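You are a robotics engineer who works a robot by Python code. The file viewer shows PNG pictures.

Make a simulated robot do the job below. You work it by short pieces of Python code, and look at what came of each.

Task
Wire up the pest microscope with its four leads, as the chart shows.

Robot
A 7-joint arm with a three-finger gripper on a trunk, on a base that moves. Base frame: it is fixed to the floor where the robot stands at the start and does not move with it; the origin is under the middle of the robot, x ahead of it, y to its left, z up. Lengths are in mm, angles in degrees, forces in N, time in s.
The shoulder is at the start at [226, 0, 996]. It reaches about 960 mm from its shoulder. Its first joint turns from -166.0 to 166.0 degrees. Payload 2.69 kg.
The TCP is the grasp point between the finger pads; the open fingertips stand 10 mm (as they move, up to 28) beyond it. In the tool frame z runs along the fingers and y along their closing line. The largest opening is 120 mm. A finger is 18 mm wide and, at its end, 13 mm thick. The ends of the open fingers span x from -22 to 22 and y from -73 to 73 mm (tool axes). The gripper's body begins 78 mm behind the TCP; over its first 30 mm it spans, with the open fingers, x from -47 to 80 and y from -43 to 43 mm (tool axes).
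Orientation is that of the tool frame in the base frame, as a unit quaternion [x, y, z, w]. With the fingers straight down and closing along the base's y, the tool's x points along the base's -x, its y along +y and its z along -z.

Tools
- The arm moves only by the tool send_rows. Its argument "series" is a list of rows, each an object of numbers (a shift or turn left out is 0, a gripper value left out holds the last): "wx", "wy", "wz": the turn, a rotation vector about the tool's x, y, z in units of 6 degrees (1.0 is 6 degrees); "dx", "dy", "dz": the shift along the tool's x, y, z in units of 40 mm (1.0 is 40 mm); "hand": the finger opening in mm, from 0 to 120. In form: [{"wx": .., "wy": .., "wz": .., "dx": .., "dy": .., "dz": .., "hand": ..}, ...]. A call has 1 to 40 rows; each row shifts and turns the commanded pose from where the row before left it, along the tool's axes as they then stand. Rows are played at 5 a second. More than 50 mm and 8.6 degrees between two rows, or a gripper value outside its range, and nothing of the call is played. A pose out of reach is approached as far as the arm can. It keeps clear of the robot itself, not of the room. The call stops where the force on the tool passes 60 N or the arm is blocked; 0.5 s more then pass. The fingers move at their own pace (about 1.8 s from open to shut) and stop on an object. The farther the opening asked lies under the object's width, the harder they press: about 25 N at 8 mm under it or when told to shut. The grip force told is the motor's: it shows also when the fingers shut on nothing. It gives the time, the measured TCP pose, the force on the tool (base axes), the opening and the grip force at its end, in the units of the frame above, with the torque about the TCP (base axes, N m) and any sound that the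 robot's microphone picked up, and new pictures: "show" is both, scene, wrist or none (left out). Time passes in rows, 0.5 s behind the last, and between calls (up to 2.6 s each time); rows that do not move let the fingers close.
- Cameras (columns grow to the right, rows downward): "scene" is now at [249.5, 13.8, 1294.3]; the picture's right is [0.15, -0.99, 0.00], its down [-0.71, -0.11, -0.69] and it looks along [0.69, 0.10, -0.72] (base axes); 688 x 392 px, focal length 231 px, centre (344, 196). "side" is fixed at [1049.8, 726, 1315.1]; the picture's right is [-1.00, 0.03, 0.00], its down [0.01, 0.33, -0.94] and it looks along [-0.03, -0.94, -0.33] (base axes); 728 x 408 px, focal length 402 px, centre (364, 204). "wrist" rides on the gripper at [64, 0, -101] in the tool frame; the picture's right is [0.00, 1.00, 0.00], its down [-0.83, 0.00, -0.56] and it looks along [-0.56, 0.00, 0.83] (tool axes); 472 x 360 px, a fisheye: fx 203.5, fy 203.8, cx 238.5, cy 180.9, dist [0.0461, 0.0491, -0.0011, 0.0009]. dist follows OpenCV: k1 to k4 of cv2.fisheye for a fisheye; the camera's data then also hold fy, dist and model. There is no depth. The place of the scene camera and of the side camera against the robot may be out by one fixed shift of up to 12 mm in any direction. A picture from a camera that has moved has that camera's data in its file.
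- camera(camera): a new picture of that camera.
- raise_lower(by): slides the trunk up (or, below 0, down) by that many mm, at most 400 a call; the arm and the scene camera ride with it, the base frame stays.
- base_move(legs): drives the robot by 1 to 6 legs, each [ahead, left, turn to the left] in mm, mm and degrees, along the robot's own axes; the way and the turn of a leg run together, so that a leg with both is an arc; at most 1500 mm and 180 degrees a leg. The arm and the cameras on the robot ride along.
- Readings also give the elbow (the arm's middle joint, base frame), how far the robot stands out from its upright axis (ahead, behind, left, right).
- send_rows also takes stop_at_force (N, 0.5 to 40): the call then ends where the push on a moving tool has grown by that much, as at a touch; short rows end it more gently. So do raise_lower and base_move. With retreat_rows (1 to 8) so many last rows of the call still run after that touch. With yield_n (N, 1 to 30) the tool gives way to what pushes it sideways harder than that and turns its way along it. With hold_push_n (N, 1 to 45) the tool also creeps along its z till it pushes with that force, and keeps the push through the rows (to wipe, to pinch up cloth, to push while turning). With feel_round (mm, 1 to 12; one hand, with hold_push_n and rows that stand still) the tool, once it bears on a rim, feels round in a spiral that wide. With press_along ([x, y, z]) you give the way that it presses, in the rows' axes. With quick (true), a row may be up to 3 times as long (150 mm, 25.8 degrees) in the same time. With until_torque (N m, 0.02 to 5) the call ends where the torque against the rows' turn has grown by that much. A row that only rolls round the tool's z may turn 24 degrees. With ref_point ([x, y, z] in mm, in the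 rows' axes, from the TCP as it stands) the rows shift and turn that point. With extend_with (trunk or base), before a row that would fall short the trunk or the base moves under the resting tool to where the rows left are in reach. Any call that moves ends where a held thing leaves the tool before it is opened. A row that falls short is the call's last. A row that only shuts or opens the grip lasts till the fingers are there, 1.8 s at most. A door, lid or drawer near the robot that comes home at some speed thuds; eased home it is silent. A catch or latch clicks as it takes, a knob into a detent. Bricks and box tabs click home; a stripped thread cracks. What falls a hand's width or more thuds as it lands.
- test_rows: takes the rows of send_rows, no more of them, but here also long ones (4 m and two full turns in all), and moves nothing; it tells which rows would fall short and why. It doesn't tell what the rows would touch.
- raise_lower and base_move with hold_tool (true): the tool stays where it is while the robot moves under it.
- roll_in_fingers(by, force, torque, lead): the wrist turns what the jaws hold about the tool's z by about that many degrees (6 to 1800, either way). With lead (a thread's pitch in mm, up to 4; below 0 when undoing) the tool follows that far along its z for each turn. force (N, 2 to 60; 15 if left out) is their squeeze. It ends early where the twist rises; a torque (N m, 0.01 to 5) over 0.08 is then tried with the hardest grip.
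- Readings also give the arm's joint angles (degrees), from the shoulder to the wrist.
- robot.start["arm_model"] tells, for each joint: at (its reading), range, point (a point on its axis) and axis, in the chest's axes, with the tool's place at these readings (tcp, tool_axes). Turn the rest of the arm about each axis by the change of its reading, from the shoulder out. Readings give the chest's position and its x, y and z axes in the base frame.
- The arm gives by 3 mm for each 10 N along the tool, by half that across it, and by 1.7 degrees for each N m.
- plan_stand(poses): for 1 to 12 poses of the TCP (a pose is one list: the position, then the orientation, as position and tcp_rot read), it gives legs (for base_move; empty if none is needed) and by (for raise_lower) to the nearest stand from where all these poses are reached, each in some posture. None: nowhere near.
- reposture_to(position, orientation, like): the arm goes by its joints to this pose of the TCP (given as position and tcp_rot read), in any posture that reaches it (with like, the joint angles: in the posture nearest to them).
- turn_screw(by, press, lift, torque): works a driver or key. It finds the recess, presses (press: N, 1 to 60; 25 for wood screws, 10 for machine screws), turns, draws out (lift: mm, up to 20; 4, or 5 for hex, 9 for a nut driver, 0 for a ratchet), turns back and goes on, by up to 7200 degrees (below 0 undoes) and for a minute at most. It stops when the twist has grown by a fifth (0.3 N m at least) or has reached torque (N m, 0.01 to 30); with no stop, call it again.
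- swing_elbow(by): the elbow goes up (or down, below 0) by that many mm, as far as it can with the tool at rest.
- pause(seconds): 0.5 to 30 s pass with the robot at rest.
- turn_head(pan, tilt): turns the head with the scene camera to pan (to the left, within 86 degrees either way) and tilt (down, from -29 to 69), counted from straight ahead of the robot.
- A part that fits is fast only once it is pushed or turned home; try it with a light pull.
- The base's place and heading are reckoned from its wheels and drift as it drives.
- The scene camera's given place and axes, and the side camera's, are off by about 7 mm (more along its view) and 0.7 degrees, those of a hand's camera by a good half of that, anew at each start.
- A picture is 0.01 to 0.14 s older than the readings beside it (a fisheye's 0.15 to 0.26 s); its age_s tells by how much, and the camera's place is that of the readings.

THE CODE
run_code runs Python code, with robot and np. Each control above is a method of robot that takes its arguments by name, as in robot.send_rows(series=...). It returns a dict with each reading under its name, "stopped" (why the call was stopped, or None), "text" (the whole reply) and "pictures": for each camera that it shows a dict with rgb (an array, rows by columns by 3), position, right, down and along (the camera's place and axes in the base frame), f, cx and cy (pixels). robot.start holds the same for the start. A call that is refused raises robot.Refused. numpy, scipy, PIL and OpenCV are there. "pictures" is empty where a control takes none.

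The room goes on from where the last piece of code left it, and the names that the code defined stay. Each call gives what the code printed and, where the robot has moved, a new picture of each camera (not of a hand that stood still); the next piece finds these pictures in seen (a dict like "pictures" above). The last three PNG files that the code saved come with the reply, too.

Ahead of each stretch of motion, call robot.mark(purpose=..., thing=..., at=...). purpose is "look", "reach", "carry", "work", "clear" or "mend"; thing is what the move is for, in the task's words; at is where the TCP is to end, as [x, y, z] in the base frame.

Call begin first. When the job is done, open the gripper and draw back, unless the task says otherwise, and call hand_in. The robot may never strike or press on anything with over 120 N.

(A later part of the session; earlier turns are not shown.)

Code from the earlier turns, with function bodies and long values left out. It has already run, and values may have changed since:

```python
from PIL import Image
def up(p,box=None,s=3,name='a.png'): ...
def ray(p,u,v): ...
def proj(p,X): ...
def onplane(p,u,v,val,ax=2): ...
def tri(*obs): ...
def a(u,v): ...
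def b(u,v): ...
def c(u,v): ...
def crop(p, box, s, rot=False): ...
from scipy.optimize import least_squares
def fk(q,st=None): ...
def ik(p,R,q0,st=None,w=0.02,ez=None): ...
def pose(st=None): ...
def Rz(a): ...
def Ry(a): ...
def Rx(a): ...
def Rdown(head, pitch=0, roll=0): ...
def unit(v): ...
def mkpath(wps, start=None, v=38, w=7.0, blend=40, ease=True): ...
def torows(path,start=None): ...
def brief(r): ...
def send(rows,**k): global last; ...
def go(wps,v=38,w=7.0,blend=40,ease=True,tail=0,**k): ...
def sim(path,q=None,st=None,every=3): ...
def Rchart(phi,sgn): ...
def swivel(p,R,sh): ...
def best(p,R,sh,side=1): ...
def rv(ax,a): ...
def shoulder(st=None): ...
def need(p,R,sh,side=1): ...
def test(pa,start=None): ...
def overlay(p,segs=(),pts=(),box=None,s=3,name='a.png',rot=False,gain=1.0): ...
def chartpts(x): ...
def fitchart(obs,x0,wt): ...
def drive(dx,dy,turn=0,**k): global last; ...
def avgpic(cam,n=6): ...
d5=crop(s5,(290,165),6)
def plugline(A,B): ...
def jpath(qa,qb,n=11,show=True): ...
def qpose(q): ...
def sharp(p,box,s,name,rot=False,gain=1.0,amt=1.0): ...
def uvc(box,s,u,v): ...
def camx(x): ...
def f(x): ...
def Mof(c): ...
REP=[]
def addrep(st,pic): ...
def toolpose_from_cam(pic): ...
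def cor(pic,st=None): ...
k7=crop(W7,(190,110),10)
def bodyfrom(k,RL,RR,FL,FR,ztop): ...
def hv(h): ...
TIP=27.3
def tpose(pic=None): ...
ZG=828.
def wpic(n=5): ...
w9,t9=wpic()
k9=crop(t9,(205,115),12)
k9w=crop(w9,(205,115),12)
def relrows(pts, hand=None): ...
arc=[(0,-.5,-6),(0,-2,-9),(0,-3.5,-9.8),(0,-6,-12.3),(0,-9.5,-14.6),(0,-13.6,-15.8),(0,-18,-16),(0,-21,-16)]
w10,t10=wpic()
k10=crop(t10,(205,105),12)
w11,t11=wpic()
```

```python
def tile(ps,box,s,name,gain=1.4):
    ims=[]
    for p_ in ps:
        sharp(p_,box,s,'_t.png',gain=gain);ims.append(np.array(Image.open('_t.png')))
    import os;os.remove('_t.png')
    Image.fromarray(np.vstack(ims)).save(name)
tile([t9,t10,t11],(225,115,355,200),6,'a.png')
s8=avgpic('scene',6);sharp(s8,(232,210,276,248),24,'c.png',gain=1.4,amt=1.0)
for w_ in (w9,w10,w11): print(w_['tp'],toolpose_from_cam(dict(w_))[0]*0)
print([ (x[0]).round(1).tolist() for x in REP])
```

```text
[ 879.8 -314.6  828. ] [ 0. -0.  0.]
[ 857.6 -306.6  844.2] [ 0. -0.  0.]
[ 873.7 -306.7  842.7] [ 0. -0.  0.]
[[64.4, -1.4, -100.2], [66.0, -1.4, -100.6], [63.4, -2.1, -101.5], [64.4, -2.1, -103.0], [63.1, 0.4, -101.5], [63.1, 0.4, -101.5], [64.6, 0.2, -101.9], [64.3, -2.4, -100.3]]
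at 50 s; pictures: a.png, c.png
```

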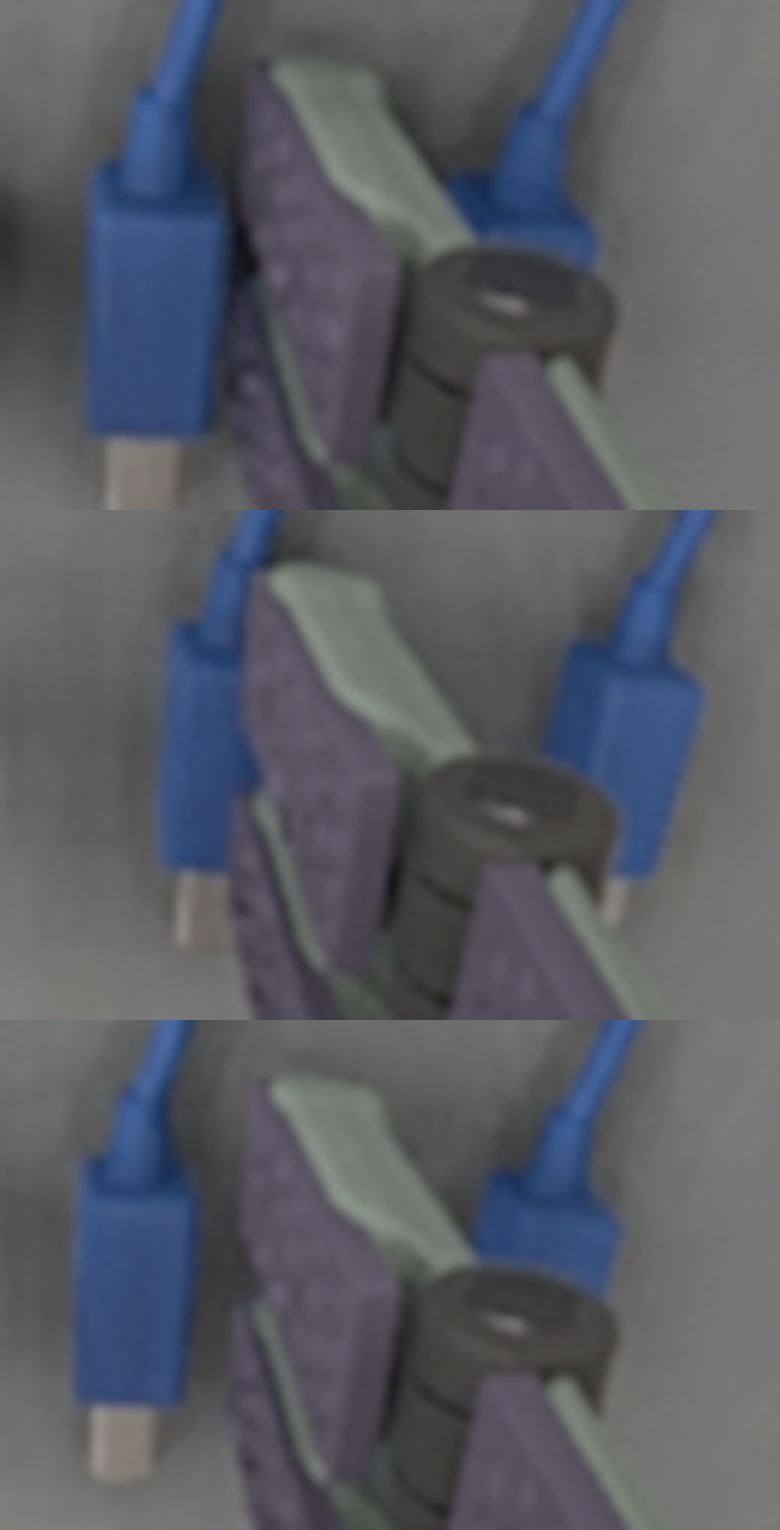

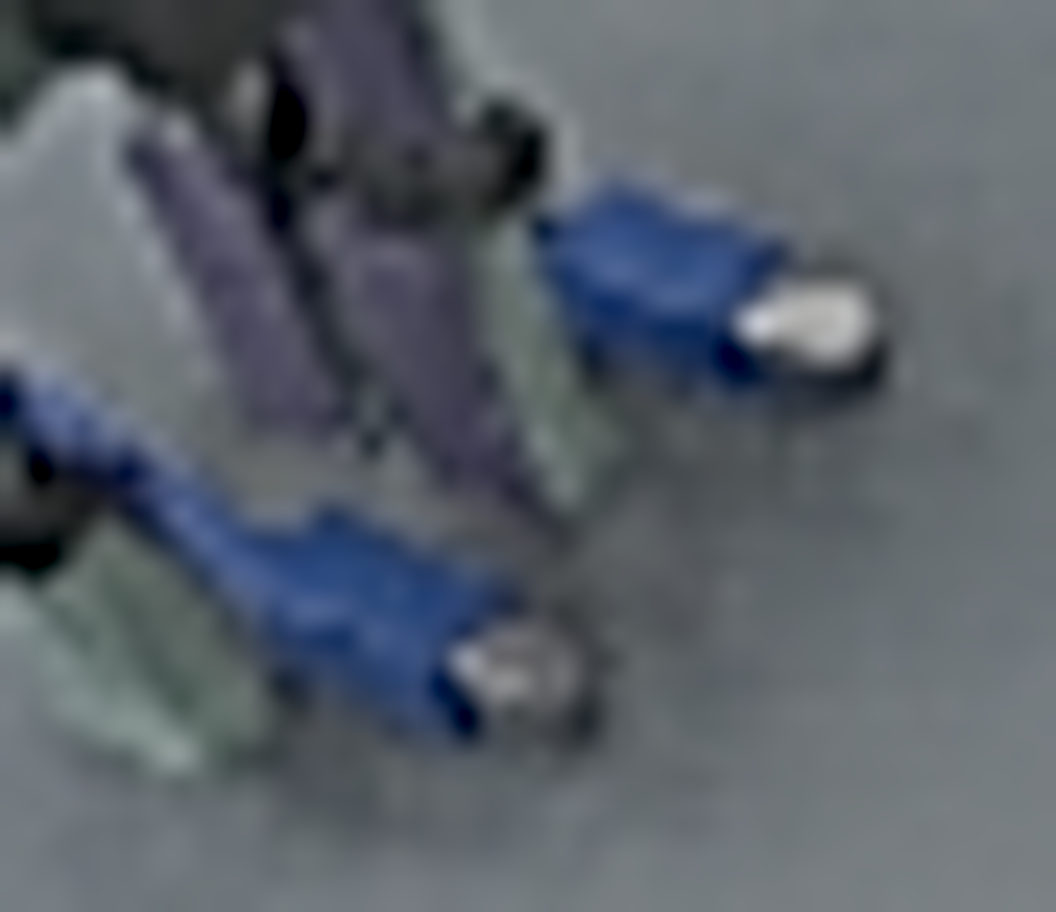

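```python
def colormask(rgb,col):
    x=rgb.astype(float);R_,G_,B_=x[...,0],x[...,1],x[...,2]
    return dict(blue=B_-(R_+G_)/2,red=R_-(G_+B_)/2,yellow=(R_+G_)/2-B_)[col]
m=colormask(t11['f32'],'blue')
zt=TIP+15
for v in range(60,182,8):
    seg=np.clip(m[v,225:285]-15,0,None)
    if seg.sum()>0:
        u=225+(seg*np.arange(60)).sum()/seg.sum();print(v,onplane(t11,u,v,zt-6))
k11=crop(t11,(195,105),12);print([onplane(*k11(*uv),zt-13.5) for uv in ((510,475),(760,478),(510,890),(730,892))])
ZT=ZG-TIP
for n,uv in dict(VIDEO=(428,146),L1=(676,172),L2=(819,187),NET=(965,202),OFF=(1223,229),LAB=(1356,243)).items(): print(n,onplane(*d5(*uv),ZT+31))
```

```text
60 [60.5 13.4 36.3]
68 [55.6 12.7 36.3]
76 [50.6 12.  36.3]
84 [45.6 11.1 36.3]
92 [40.5 10.2 36.3]
100 [35.3  9.1 36.3]
108 [29.9  7.8 36.3]
116 [24.5  6.2 36.3]
124 [18.9  4.5 36.3]
132 [13.1  2.8 36.3]
140 [ 7.2  1.9 36.3]
148 [ 1.1  2.8 36.3]
156 [-5.2  2.8 36.3]
164 [-11.8   2.7  36.3]
172 [-18.7   2.7  36.3]
[array([ 7.3, -4.3, 28.8]), array([ 7.3,  9.5, 28.8]), array([-19.9,  -4.2,  28.8]), array([-20. ,   9.1,  28.8])]
VIDEO [1063.1 -604.   831.7]
L1 [1056.  -730.1  831.7]
L2 [1052.1 -800.7  831.7]
NET [1048.3 -871.4  831.7]
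OFF [1041.5 -992.6  831.7]
LAB [ 1038.1 -1053.3   831.7]
at 50 s; pictures: none, as the robot has not moved
```

```python
p,R=pose();R=Rdown(-106.7)
tgt=p+R@np.array([32.5,8,12.9]);R2=R@Rz(9)
robot.mark(purpose="reach",thing="blue lead, just behind its first plug",at=tgt.round().tolist())
pa=mkpath([(p+R@np.array([27,6.5,2]),R2,22),(tgt,R2,20)],start=(p,R),v=9,w=4,blend=5)
send(torows(pa,(p,R)),stop_at_force=5)
send([{'hand':0}])
w12,t12=wpic(3);sharp(t12,(185,105,305,255),8,'a.png',gain=1.4)
```

```text
t 52.1 stop None p [ 889.4 -278.4  830. ] head/pitch/roll [-116.     0.5    0.1] F [0.0, 0.2, 0.7] M [0.0, 0.02, 0.0] w 20.0 0.1
  q [-97.6, 92.7, 87.7, 104.2, -93.6, -91.8, 106.4] elbow [530.7, -250.0, 1053.5] chest [424.2, -606.6, 1035.8]
  > joints allow a turn about the tool's z of: [60.0, -280.0]
t 52.8 stop None p [ 889.3 -278.4  829.9] head/pitch/roll [-115.8    0.4    0.4] F [-0.6, -0.5, 0.6] M [-0.04, 0.02, -0.04] w 3.1 25.1
  q [-97.8, 92.5, 87.6, 104.4, -93.4, -91.5, 106.0] elbow [530.4, -250.3, 1052.7] chest [424.1, -606.6, 1035.8]
  > mean force: [-0.13, 0.04, -0.05]
  > joints allow a turn about the tool's z of: [60.0, -280.0]
at 54 s; pictures: scene, wrist, side, a.png
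```

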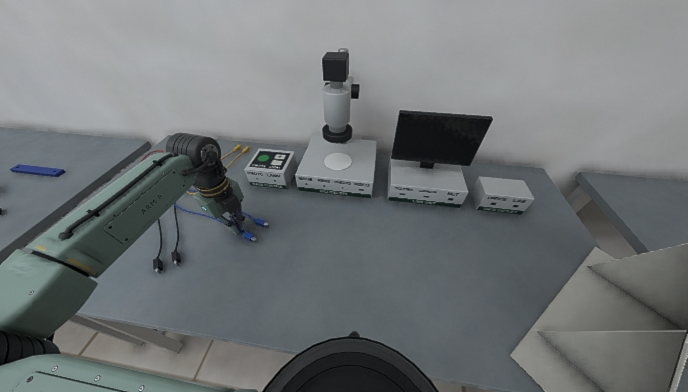

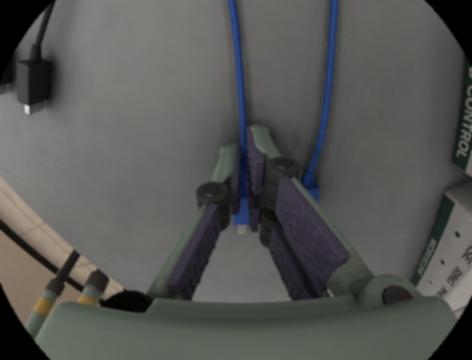

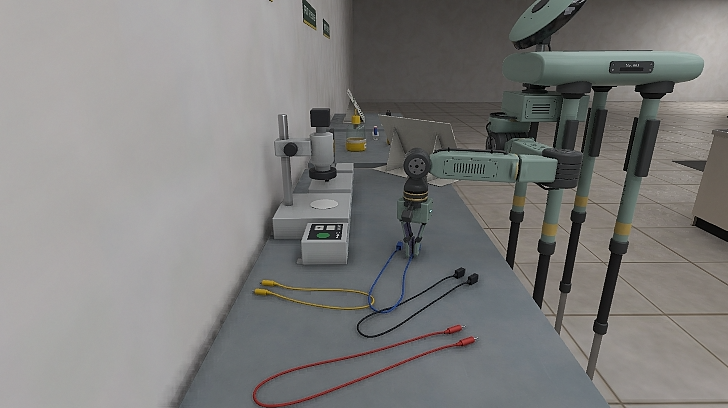

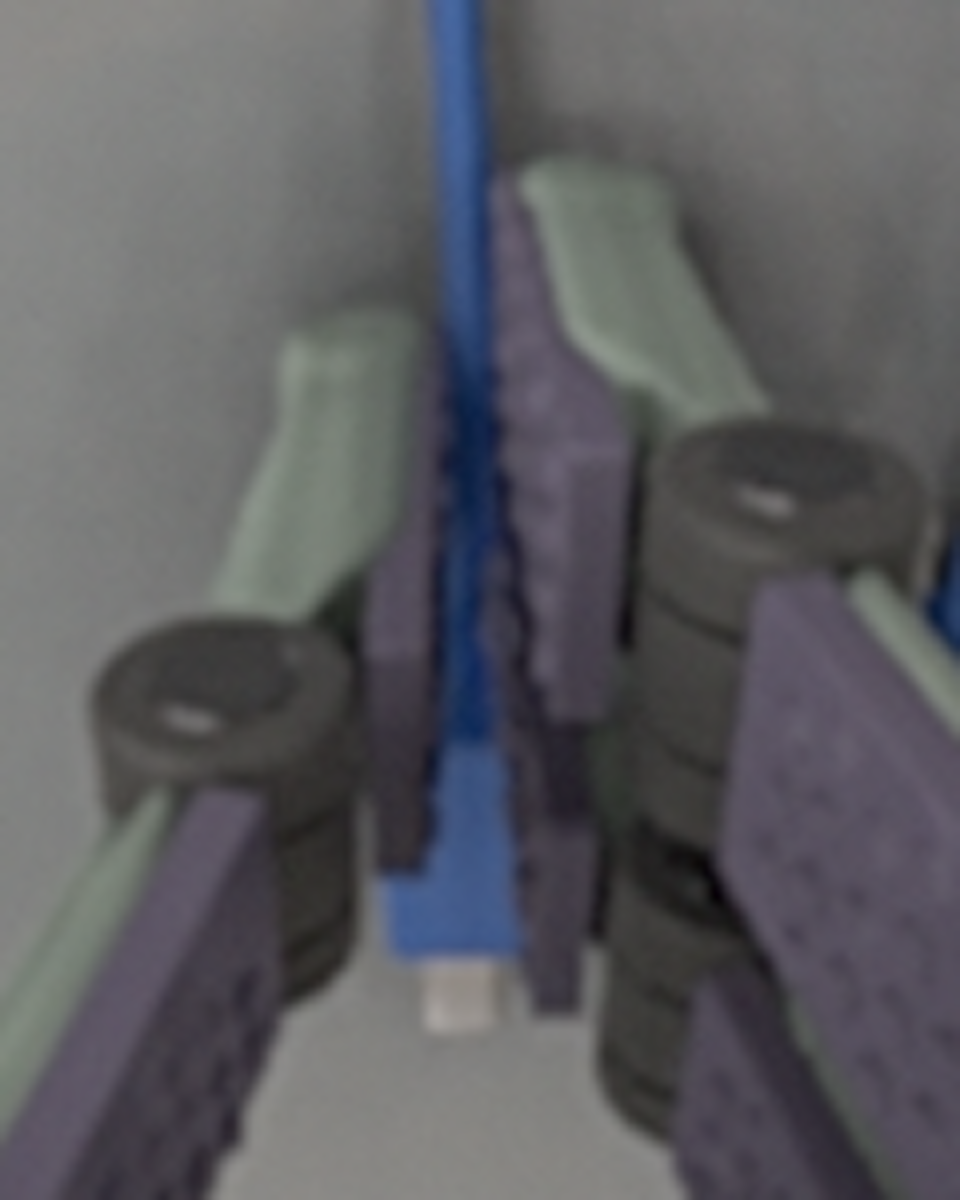

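```python
def at(pt,R,ref): return np.asarray(pt,float)-R@np.asarray(ref,float)
cab=np.array([0,0,24.])
p,R=pose()
R1=Rdown(-105);R2=Rdown(-62,0,-30);R3=Rdown(-12,0,-65)
wps=[(at((885,-320,ZT+42),R1,cab),R1),(at((905,-700,ZT+50),R2,cab),R2),(at((922,-1035,ZT+34),R3,cab),R3)]
pa=mkpath(wps,v=36,w=6.5,blend=35);bad,t=test(pa);print(len(pa),t);sim(pa,every=3)
```

```text
24 every row is in reach
0 p [ 888.5 -285.7  836.3] q [-98.  93.  87. 106. -94. -92. 103.] err 0.0 0.0 elb [ 528. -251. 1056.] wr [ 888. -284. 1072.]
3 p [ 888.7 -364.8  867.3] q [ -93.   97.   85.  112. -101.  -95.   77.] err 0.0 0.0 elb [ 558. -255. 1085.] wr [ 904. -362. 1102.]
6 p [ 897.2 -469.5  868.6] q [ -81.  100.   87.  114. -110.  -97.   52.] err 0.0 0.0 elb [ 634. -273. 1100.] wr [ 945. -457. 1099.]
9 p [ 905.8 -574.1  869.9] q [ -67.  101.   89.  111. -119.  -95.   30.] err 0.0 0.0 elb [ 709. -309. 1104.] wr [ 983. -544. 1090.]
12 p [ 914.1 -678.6  871. ] q [ -54.  100.   92.  105. -128.  -91.   11.] err 0.0 0.0 elb [ 773. -357. 1098.] wr [1015. -626. 1077.]
15 p [ 918.5 -779.7  864.4] q [ -47.   95.   93.  103. -133.  -79.   -3.] err 0.0 0.0 elb [ 805. -387. 1067.] wr [1024. -675. 1047.]
18 p [ 921.9 -880.   856. ] q [ -42.   89.   94.  103. -135.  -61.  -16.] err 0.0 0.0 elb [ 826. -413. 1030.] wr [1012. -722. 1006.]
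21 p [ 925.4 -980.3  847.6] q [ -35.   85.   97.  105. -133.  -39.  -28.] err 0.0 0.0 elb [ 845. -450.  998.] wr [ 984. -782.  960.]
23 p [  926.5 -1013.7   844.8] q [ -32.   84.   99.  105. -132.  -31.  -32.] err 0.0 0.0 elb [ 852. -467.  991.] wr [ 971. -805.  944.]
at 54 s; pictures: scene, wrist, side
```

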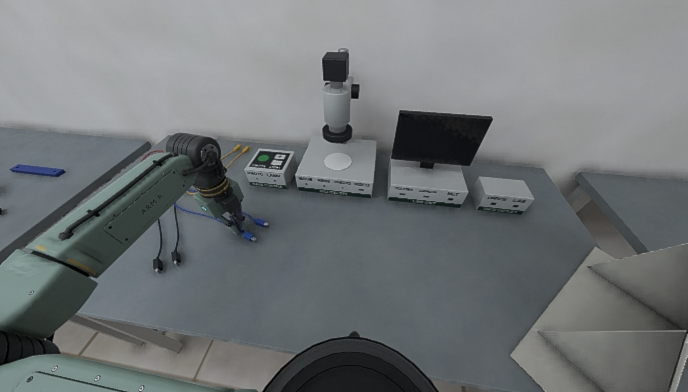

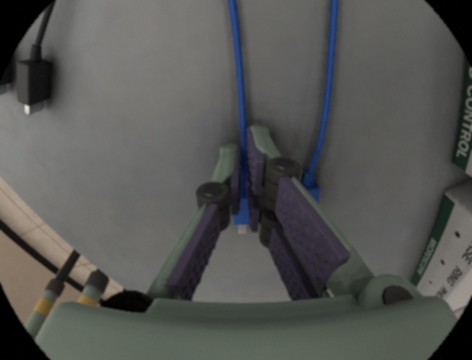

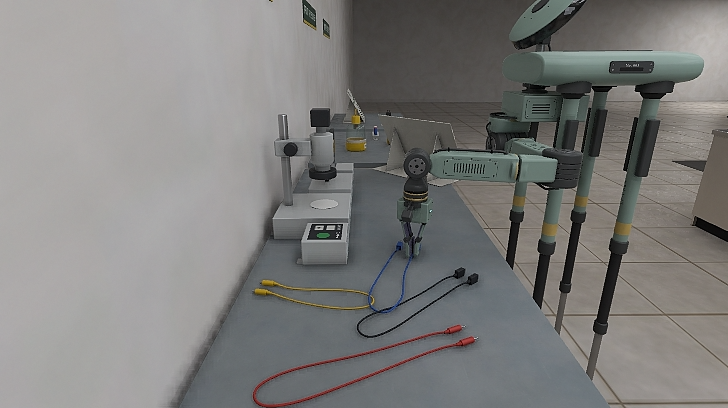

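```python
R2=Rdown(-50,0,-24);R3=Rdown(-8,0,-65)
wps=[(at((885,-320,ZT+42),R1,cab),R1),(at((900,-680,ZT+50),R2,cab),R2),(at((920,-1030,ZT+32),R3,cab),R3)]
pa=mkpath(wps,v=34,w=6.5,blend=35);bad,t=test(pa);print(len(pa),t)
robot.mark(purpose="carry",thing="blue lead's first plug (lay it on its broad side before the outlet)",at=wps[-1][0].round().tolist())
if not bad: send(torows(pa))
```

```text
24 every row is in reach
t 59.0 stop None p [  924.6 -1007.9   836.4] head/pitch/roll [ -7.8  -0.2 -64.8] F [-0.5, 0.6, -0.5] M [-0.04, -0.03, 0.01] w 3.1 24.8
  q [-34.6, 82.2, 98.9, 108.4, -122.4, -27.3, -42.2] elbow [845.5, -454.8, 978.5] chest [423.7, -606.3, 1034.8]
  > joints allow a turn about the tool's z of: [220.0, -160.0]
at 59 s; pictures: scene, wrist, side
```

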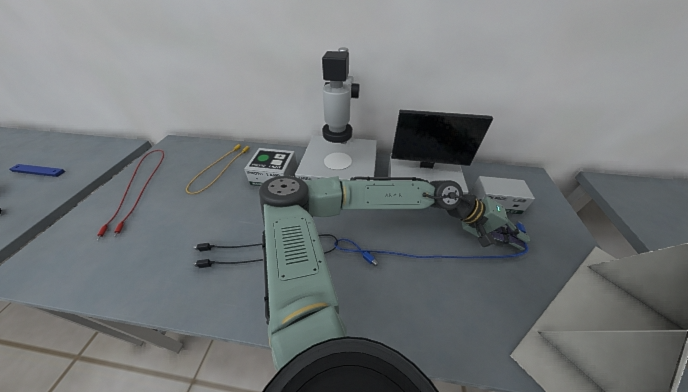

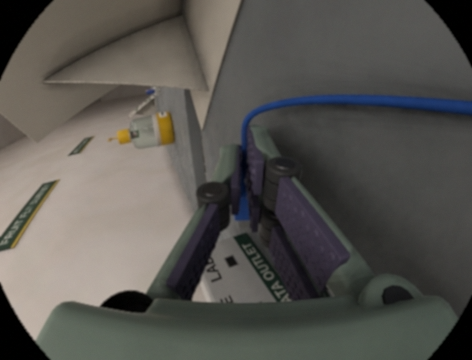

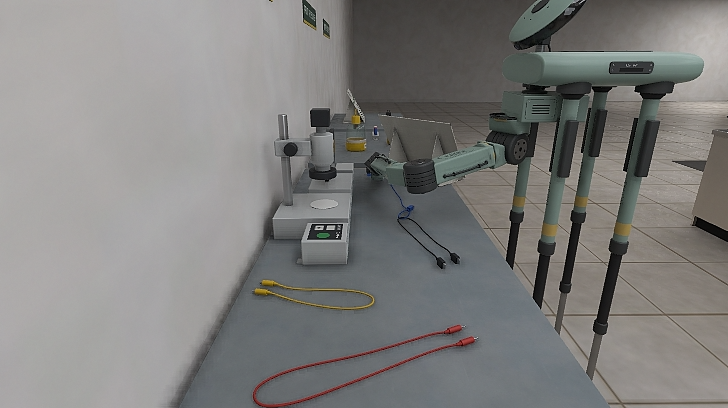

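```python
s12=avgpic('scene',6);sharp(s12,(310,222,400,282),14,'a.png',gain=1.4,amt=.8)
w13,t13=wpic(5);sharp(t13,(190,150,310,300),8,'b.png',gain=1.5)
sd=avgpic('side',6);sharp(sd,(360,145,470,275),9,'c.png',gain=1.5,amt=.6)
print(w13['tp'],wps[-1][0])
```

```text
[  924.2 -1008.5   836.5] [  923.  -1008.5   842.8]
at 61 s; pictures: a.png, b.png, c.png
```

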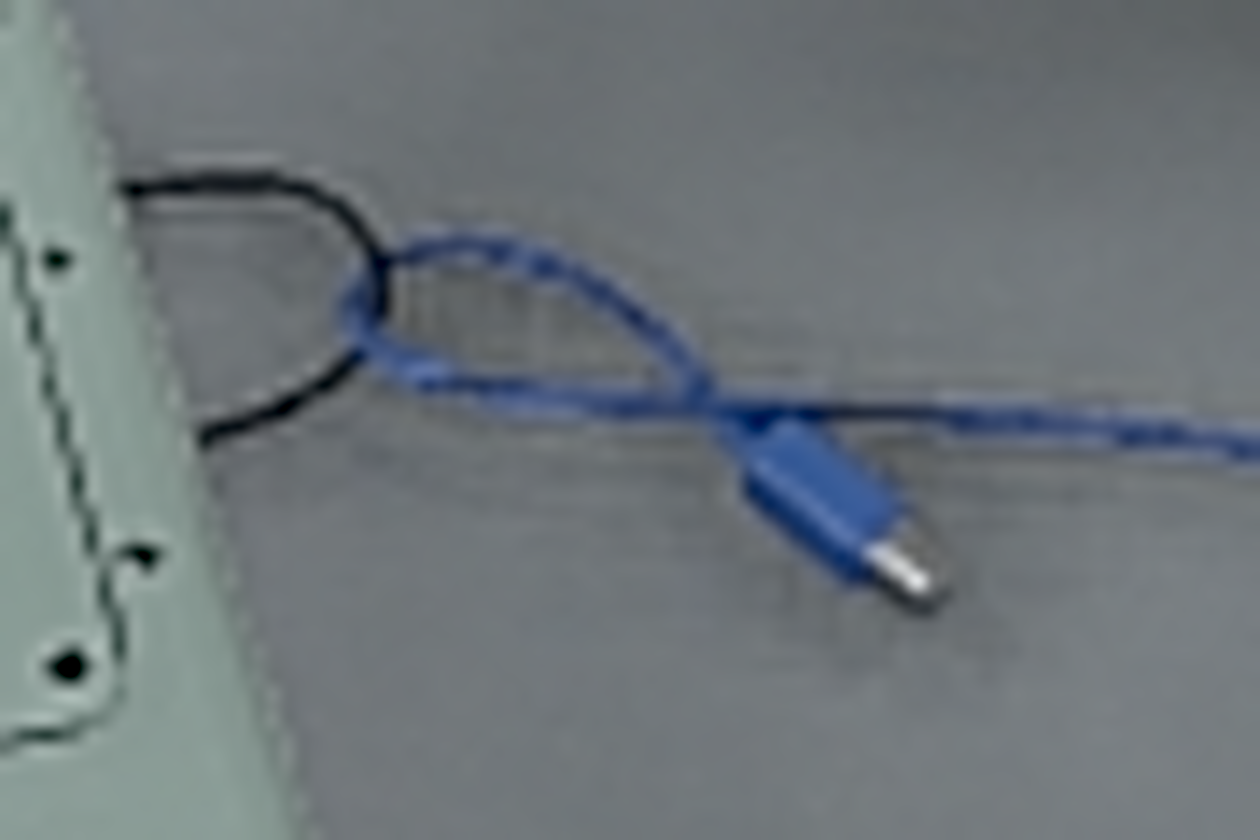

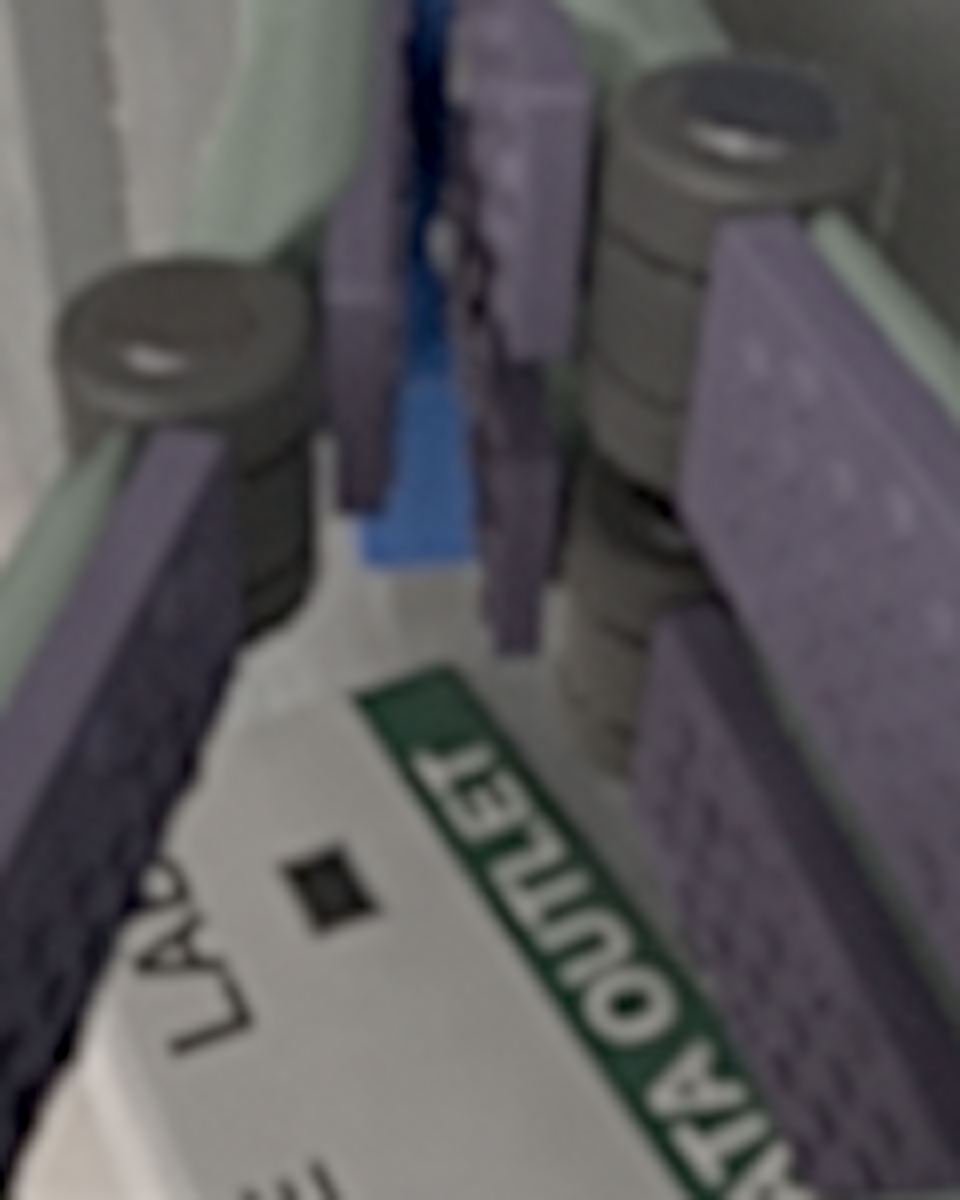

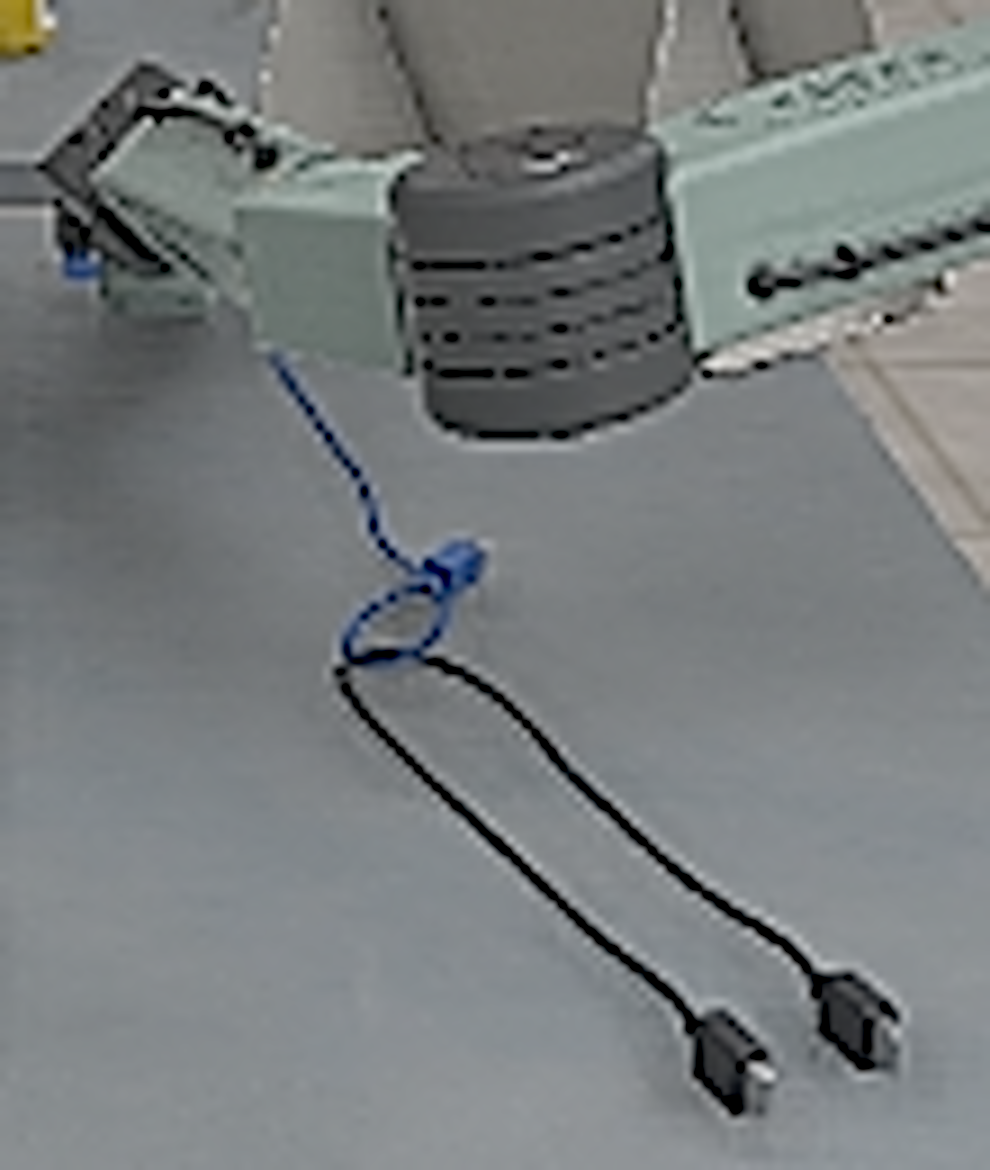

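```python
p,R=w13['tp'],w13['tR']
cabpt=p+R@cab;print(cabpt)
pa=[(p+[0,0,-3],R),(p+[0,0,-6],R),(p+[0,0,-8],R),(p+[0,0,-8],R,12),(p+[0,0,-8],R)]
send(torows(pa,(p,R)),stop_at_force=8)
w14,t14=wpic(3);sharp(t14,(190,130,310,280),8,'b.png',gain=1.5)
```

```text
[  921.2 -1030.    826.3]
t 62.1 stop None p [  924.3 -1009.1   829.5] head/pitch/roll [ -7.9  -0.2 -64.8] F [0.5, -0.4, 0.1] M [0.01, -0.02, 0.02] w 12.4 0.1
  q [-34.7, 81.5, 99.4, 108.2, -121.8, -27.1, -41.7] elbow [841.8, -455.9, 974.7] chest [423.7, -606.3, 1034.7]
  > mean force: [-0.1, -0.31, 0.25]
  > joints allow a turn about the tool's z of: [220.0, -160.0]
at 62 s; pictures: scene, wrist, side, b.png
```

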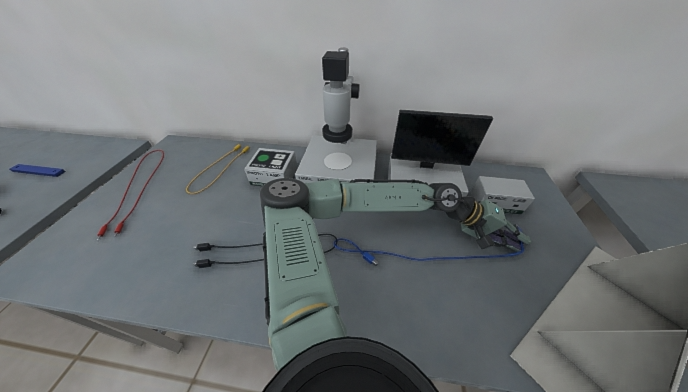

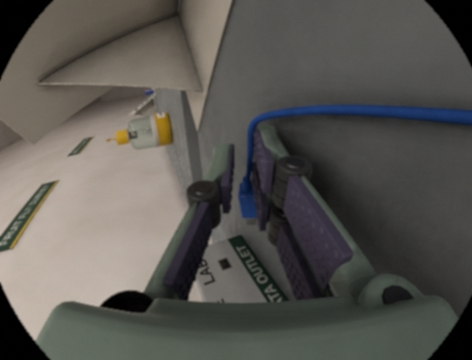

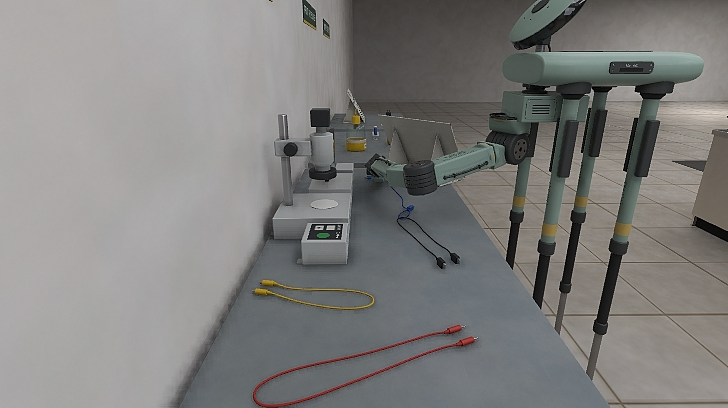

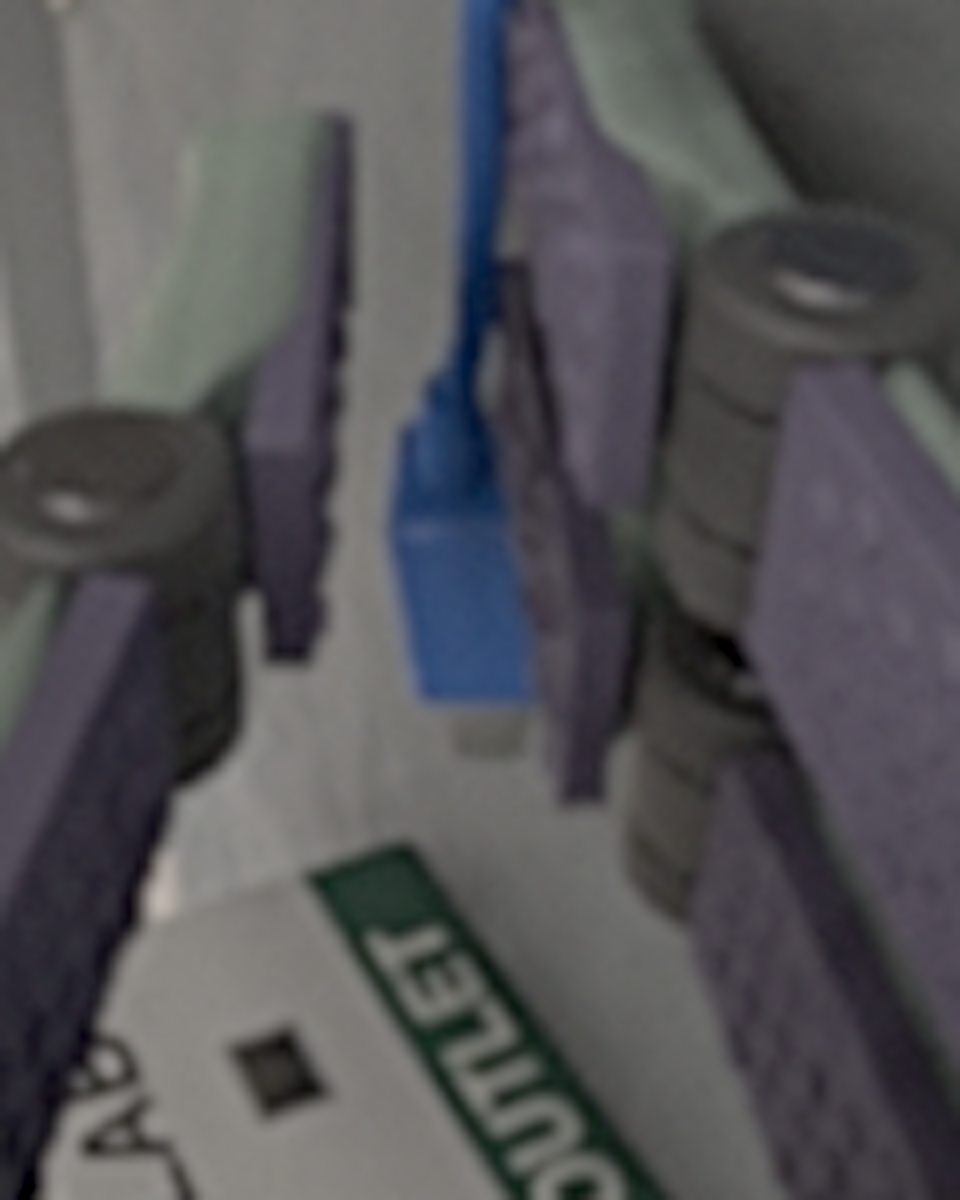

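```python
p,R=w14['tp'],w14['tR']
side=hv(82)
pa=[(p+side*6,R),(p+side*14,R),(p+side*22+[0,0,1],R)]
send(torows(pa,(p,R)))
w15,t15=wpic(3);sharp(t15,(190,110,310,260),8,'b.png',gain=1.5)
```

```text
t 63.1 stop None p [ 929.2 -986.9  830.3] head/pitch/roll [ -7.9  -0.2 -64.7] F [0.1, -0.1, 0.9] M [0.06, 0.05, 0.0] w 12.4 0.1
  q [-37.8, 80.3, 98.6, 109.1, -122.3, -29.6, -40.0] elbow [835.2, -439.0, 969.3] chest [423.7, -606.2, 1034.8]
  > joints allow a turn about the tool's z of: [220.0, -160.0]
at 64 s; pictures: scene, wrist, side, b.png
```

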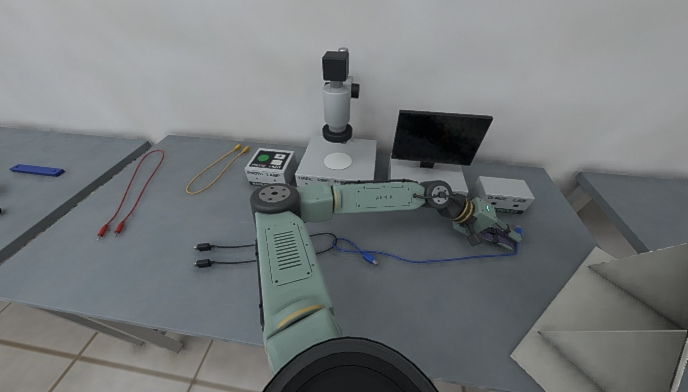

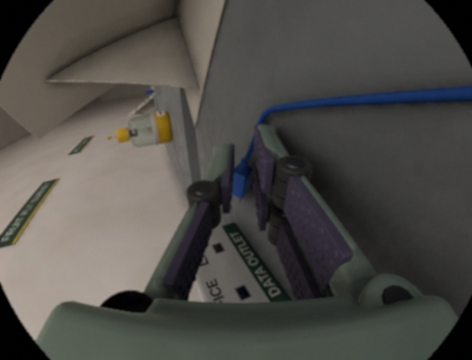

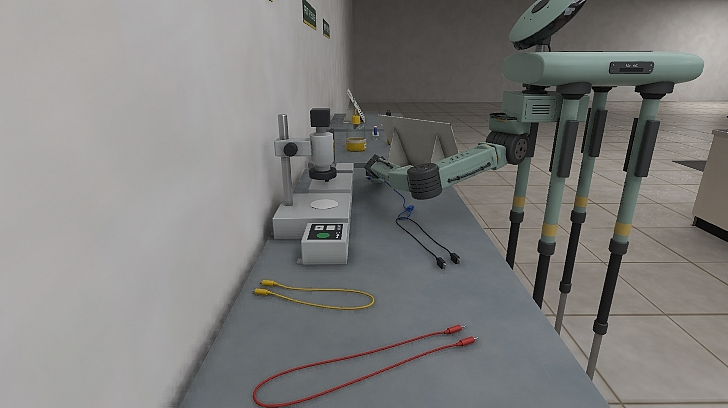

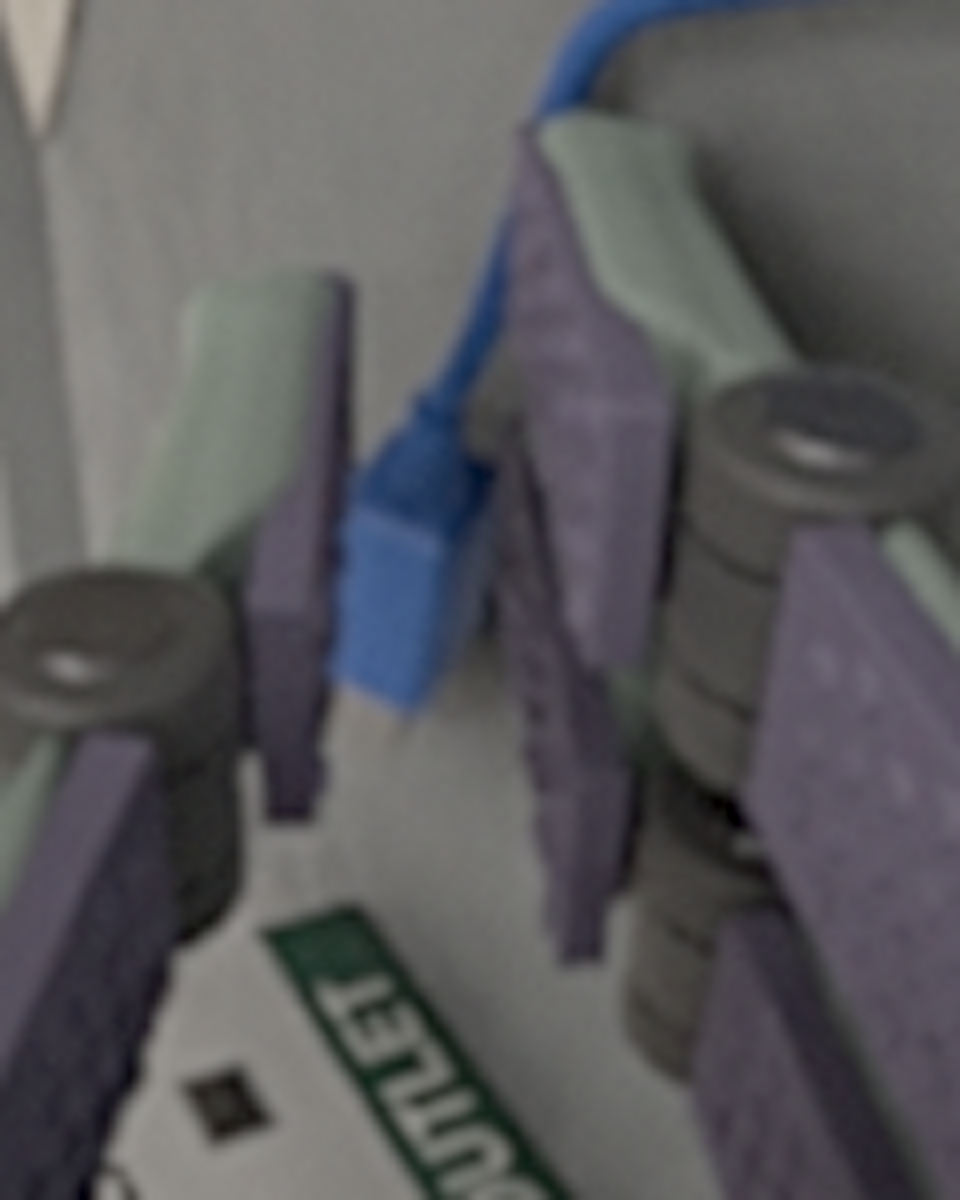

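```python
w15,t15=wpic(5);sharp(t15,(220,150,270,215),20,'b.png',gain=1.6)
s15=avgpic('scene',6);sharp(s15,(490,210,540,260),20,'a.png',gain=1.4,amt=.8)
```

```text
at 64 s; pictures: b.png, a.png
```

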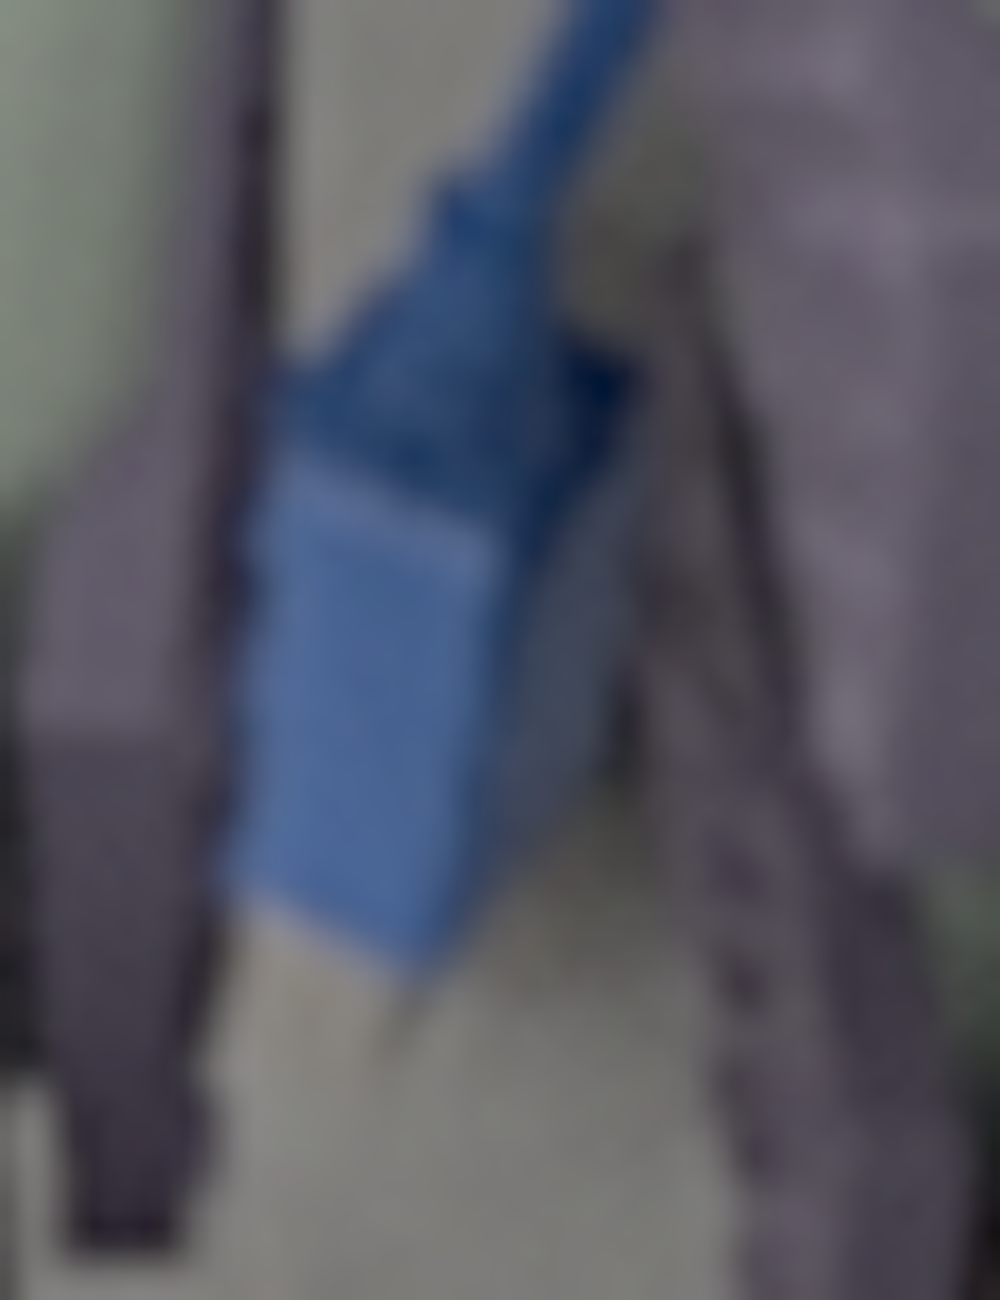

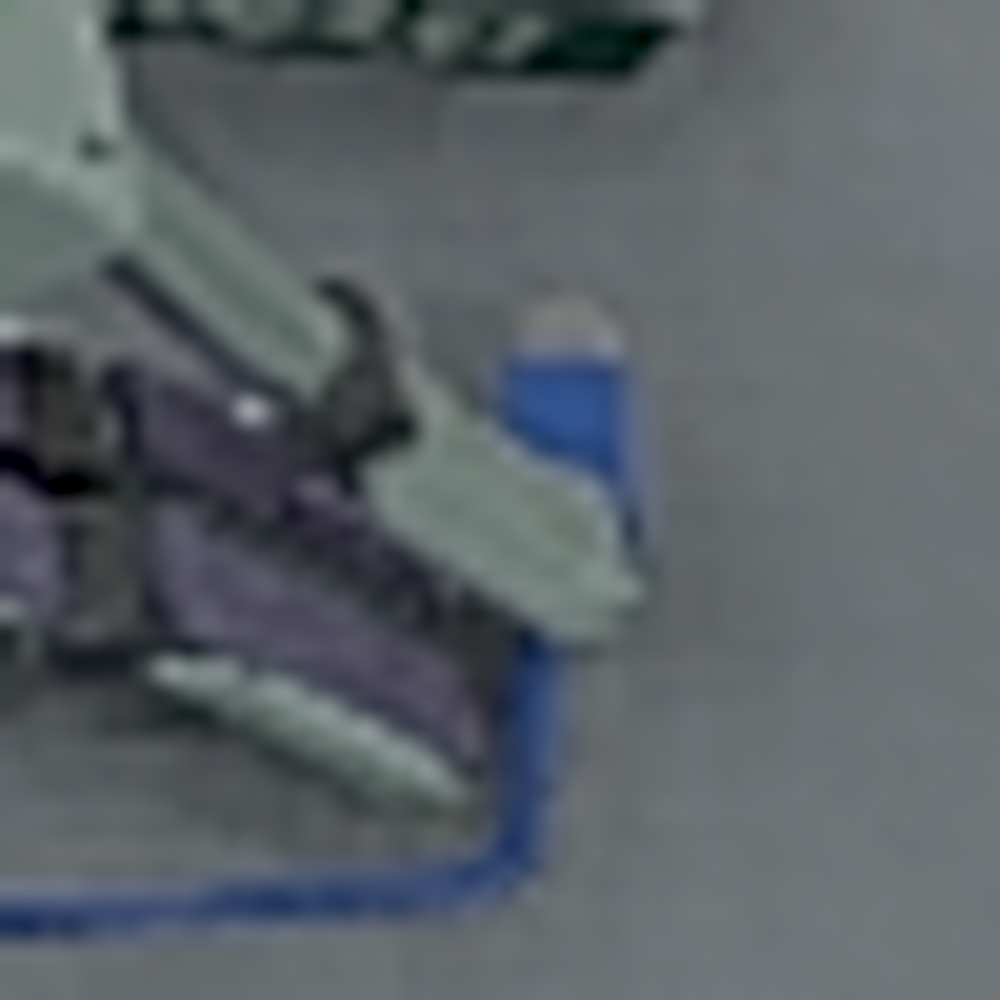

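```python
kk=crop(w15,(220,150),20)
def boxpt(x,c,dims):
    Rb_=Rz(x[3])@Ry(x[4])@Rx(x[5]);return np.array(x[:3])+Rb_@(np.array(c)*np.array(dims)/2)
def fitbox(obs,x0,dims,wt):
    def f(x): return np.concatenate([proj(o[0],boxpt(x,c,dims))-np.array(o[1:]) for c,o in obs]+[(x-x0)*wt])
    s_=least_squares(f,x0);print(s_.x,'res',s_.fun[:2*len(obs)]);return s_.x
# box axes: x to the nose, y left, z = the face that was on top
obs=[((-1,-1,1),kk(265,440)),((-1,1,1),kk(510,540)),((-1,1,-1),kk(640,375)),((-1,-1,-1),kk(410,275)),((1,-1,1),kk(210,880)),((1,1,1),kk(425,990)),((1,1,-1),kk(570,820))]
xb=fitbox(obs,np.array([960,-1035,ZT+9,-20,0,-40.]),(27,13.5,13.5),np.array([0,0,.3,0,.03,0]))
print(w15['tp'])
```

```text
[  964.  -1048.2   805.7   -16.6    -2.2   -36. ] res [-1.  -0.7  0.4  0.2  0.8  0.7 -0.8  0.2 -0.7 -0.4  0.9 -0.1  0.1  0.2]
[ 928.6 -987.7  830.5]
at 64 s; pictures: none, as the robot has not moved
```

```python
p,R=w15['tp'],w15['tR']
hp=-16.6;Cc=np.array([964,-1046,0.]);Rh=Rdown(hp)
tgt=Cc-hv(hp)*5+hv(hp+90)*10+[0,0,ZG+30]
tipref=np.array([0,0,TIP])
R1=Rdown(-10,0,-55)
wps=[(at(p+R@tipref+[0,0,22],R1,tipref),R1,20),(tgt,Rh,28)]
pa=mkpath(wps,start=(p,R),v=20,w=7.5,blend=10);bad,t=test(pa,(p,R));print(len(pa),t)
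robot.mark(purpose="work",thing="blue plug (roll it flat)",at=tgt.round().tolist())
if not bad:
    send(torows(pa,(p,R)))
    w16,t16=wpic(5);sharp(t16,(180,110,290,220),11,'b.png',gain=1.5);print(w16['tp'],tgt)
```

```text
11 every row is in reach
t 66.1 stop None p [  961.1 -1033.3   856.4] head/pitch/roll [-16.6  -0.4   0.1] F [-0.9, 0.1, -0.4] M [0.0, 0.02, -0.01] w 28.1 0.0
  q [4.9, 110.2, 107.8, 75.8, -114.7, -79.1, -61.3] elbow [856.2, -694.6, 1148.8] chest [423.7, -606.2, 1034.5]
  > joints allow a turn about the tool's z of: [230.0, -120.0]
[  961.1 -1033.7   856.7] [  962.1 -1035.    858. ]
at 66 s; pictures: scene, wrist, side, b.png
```

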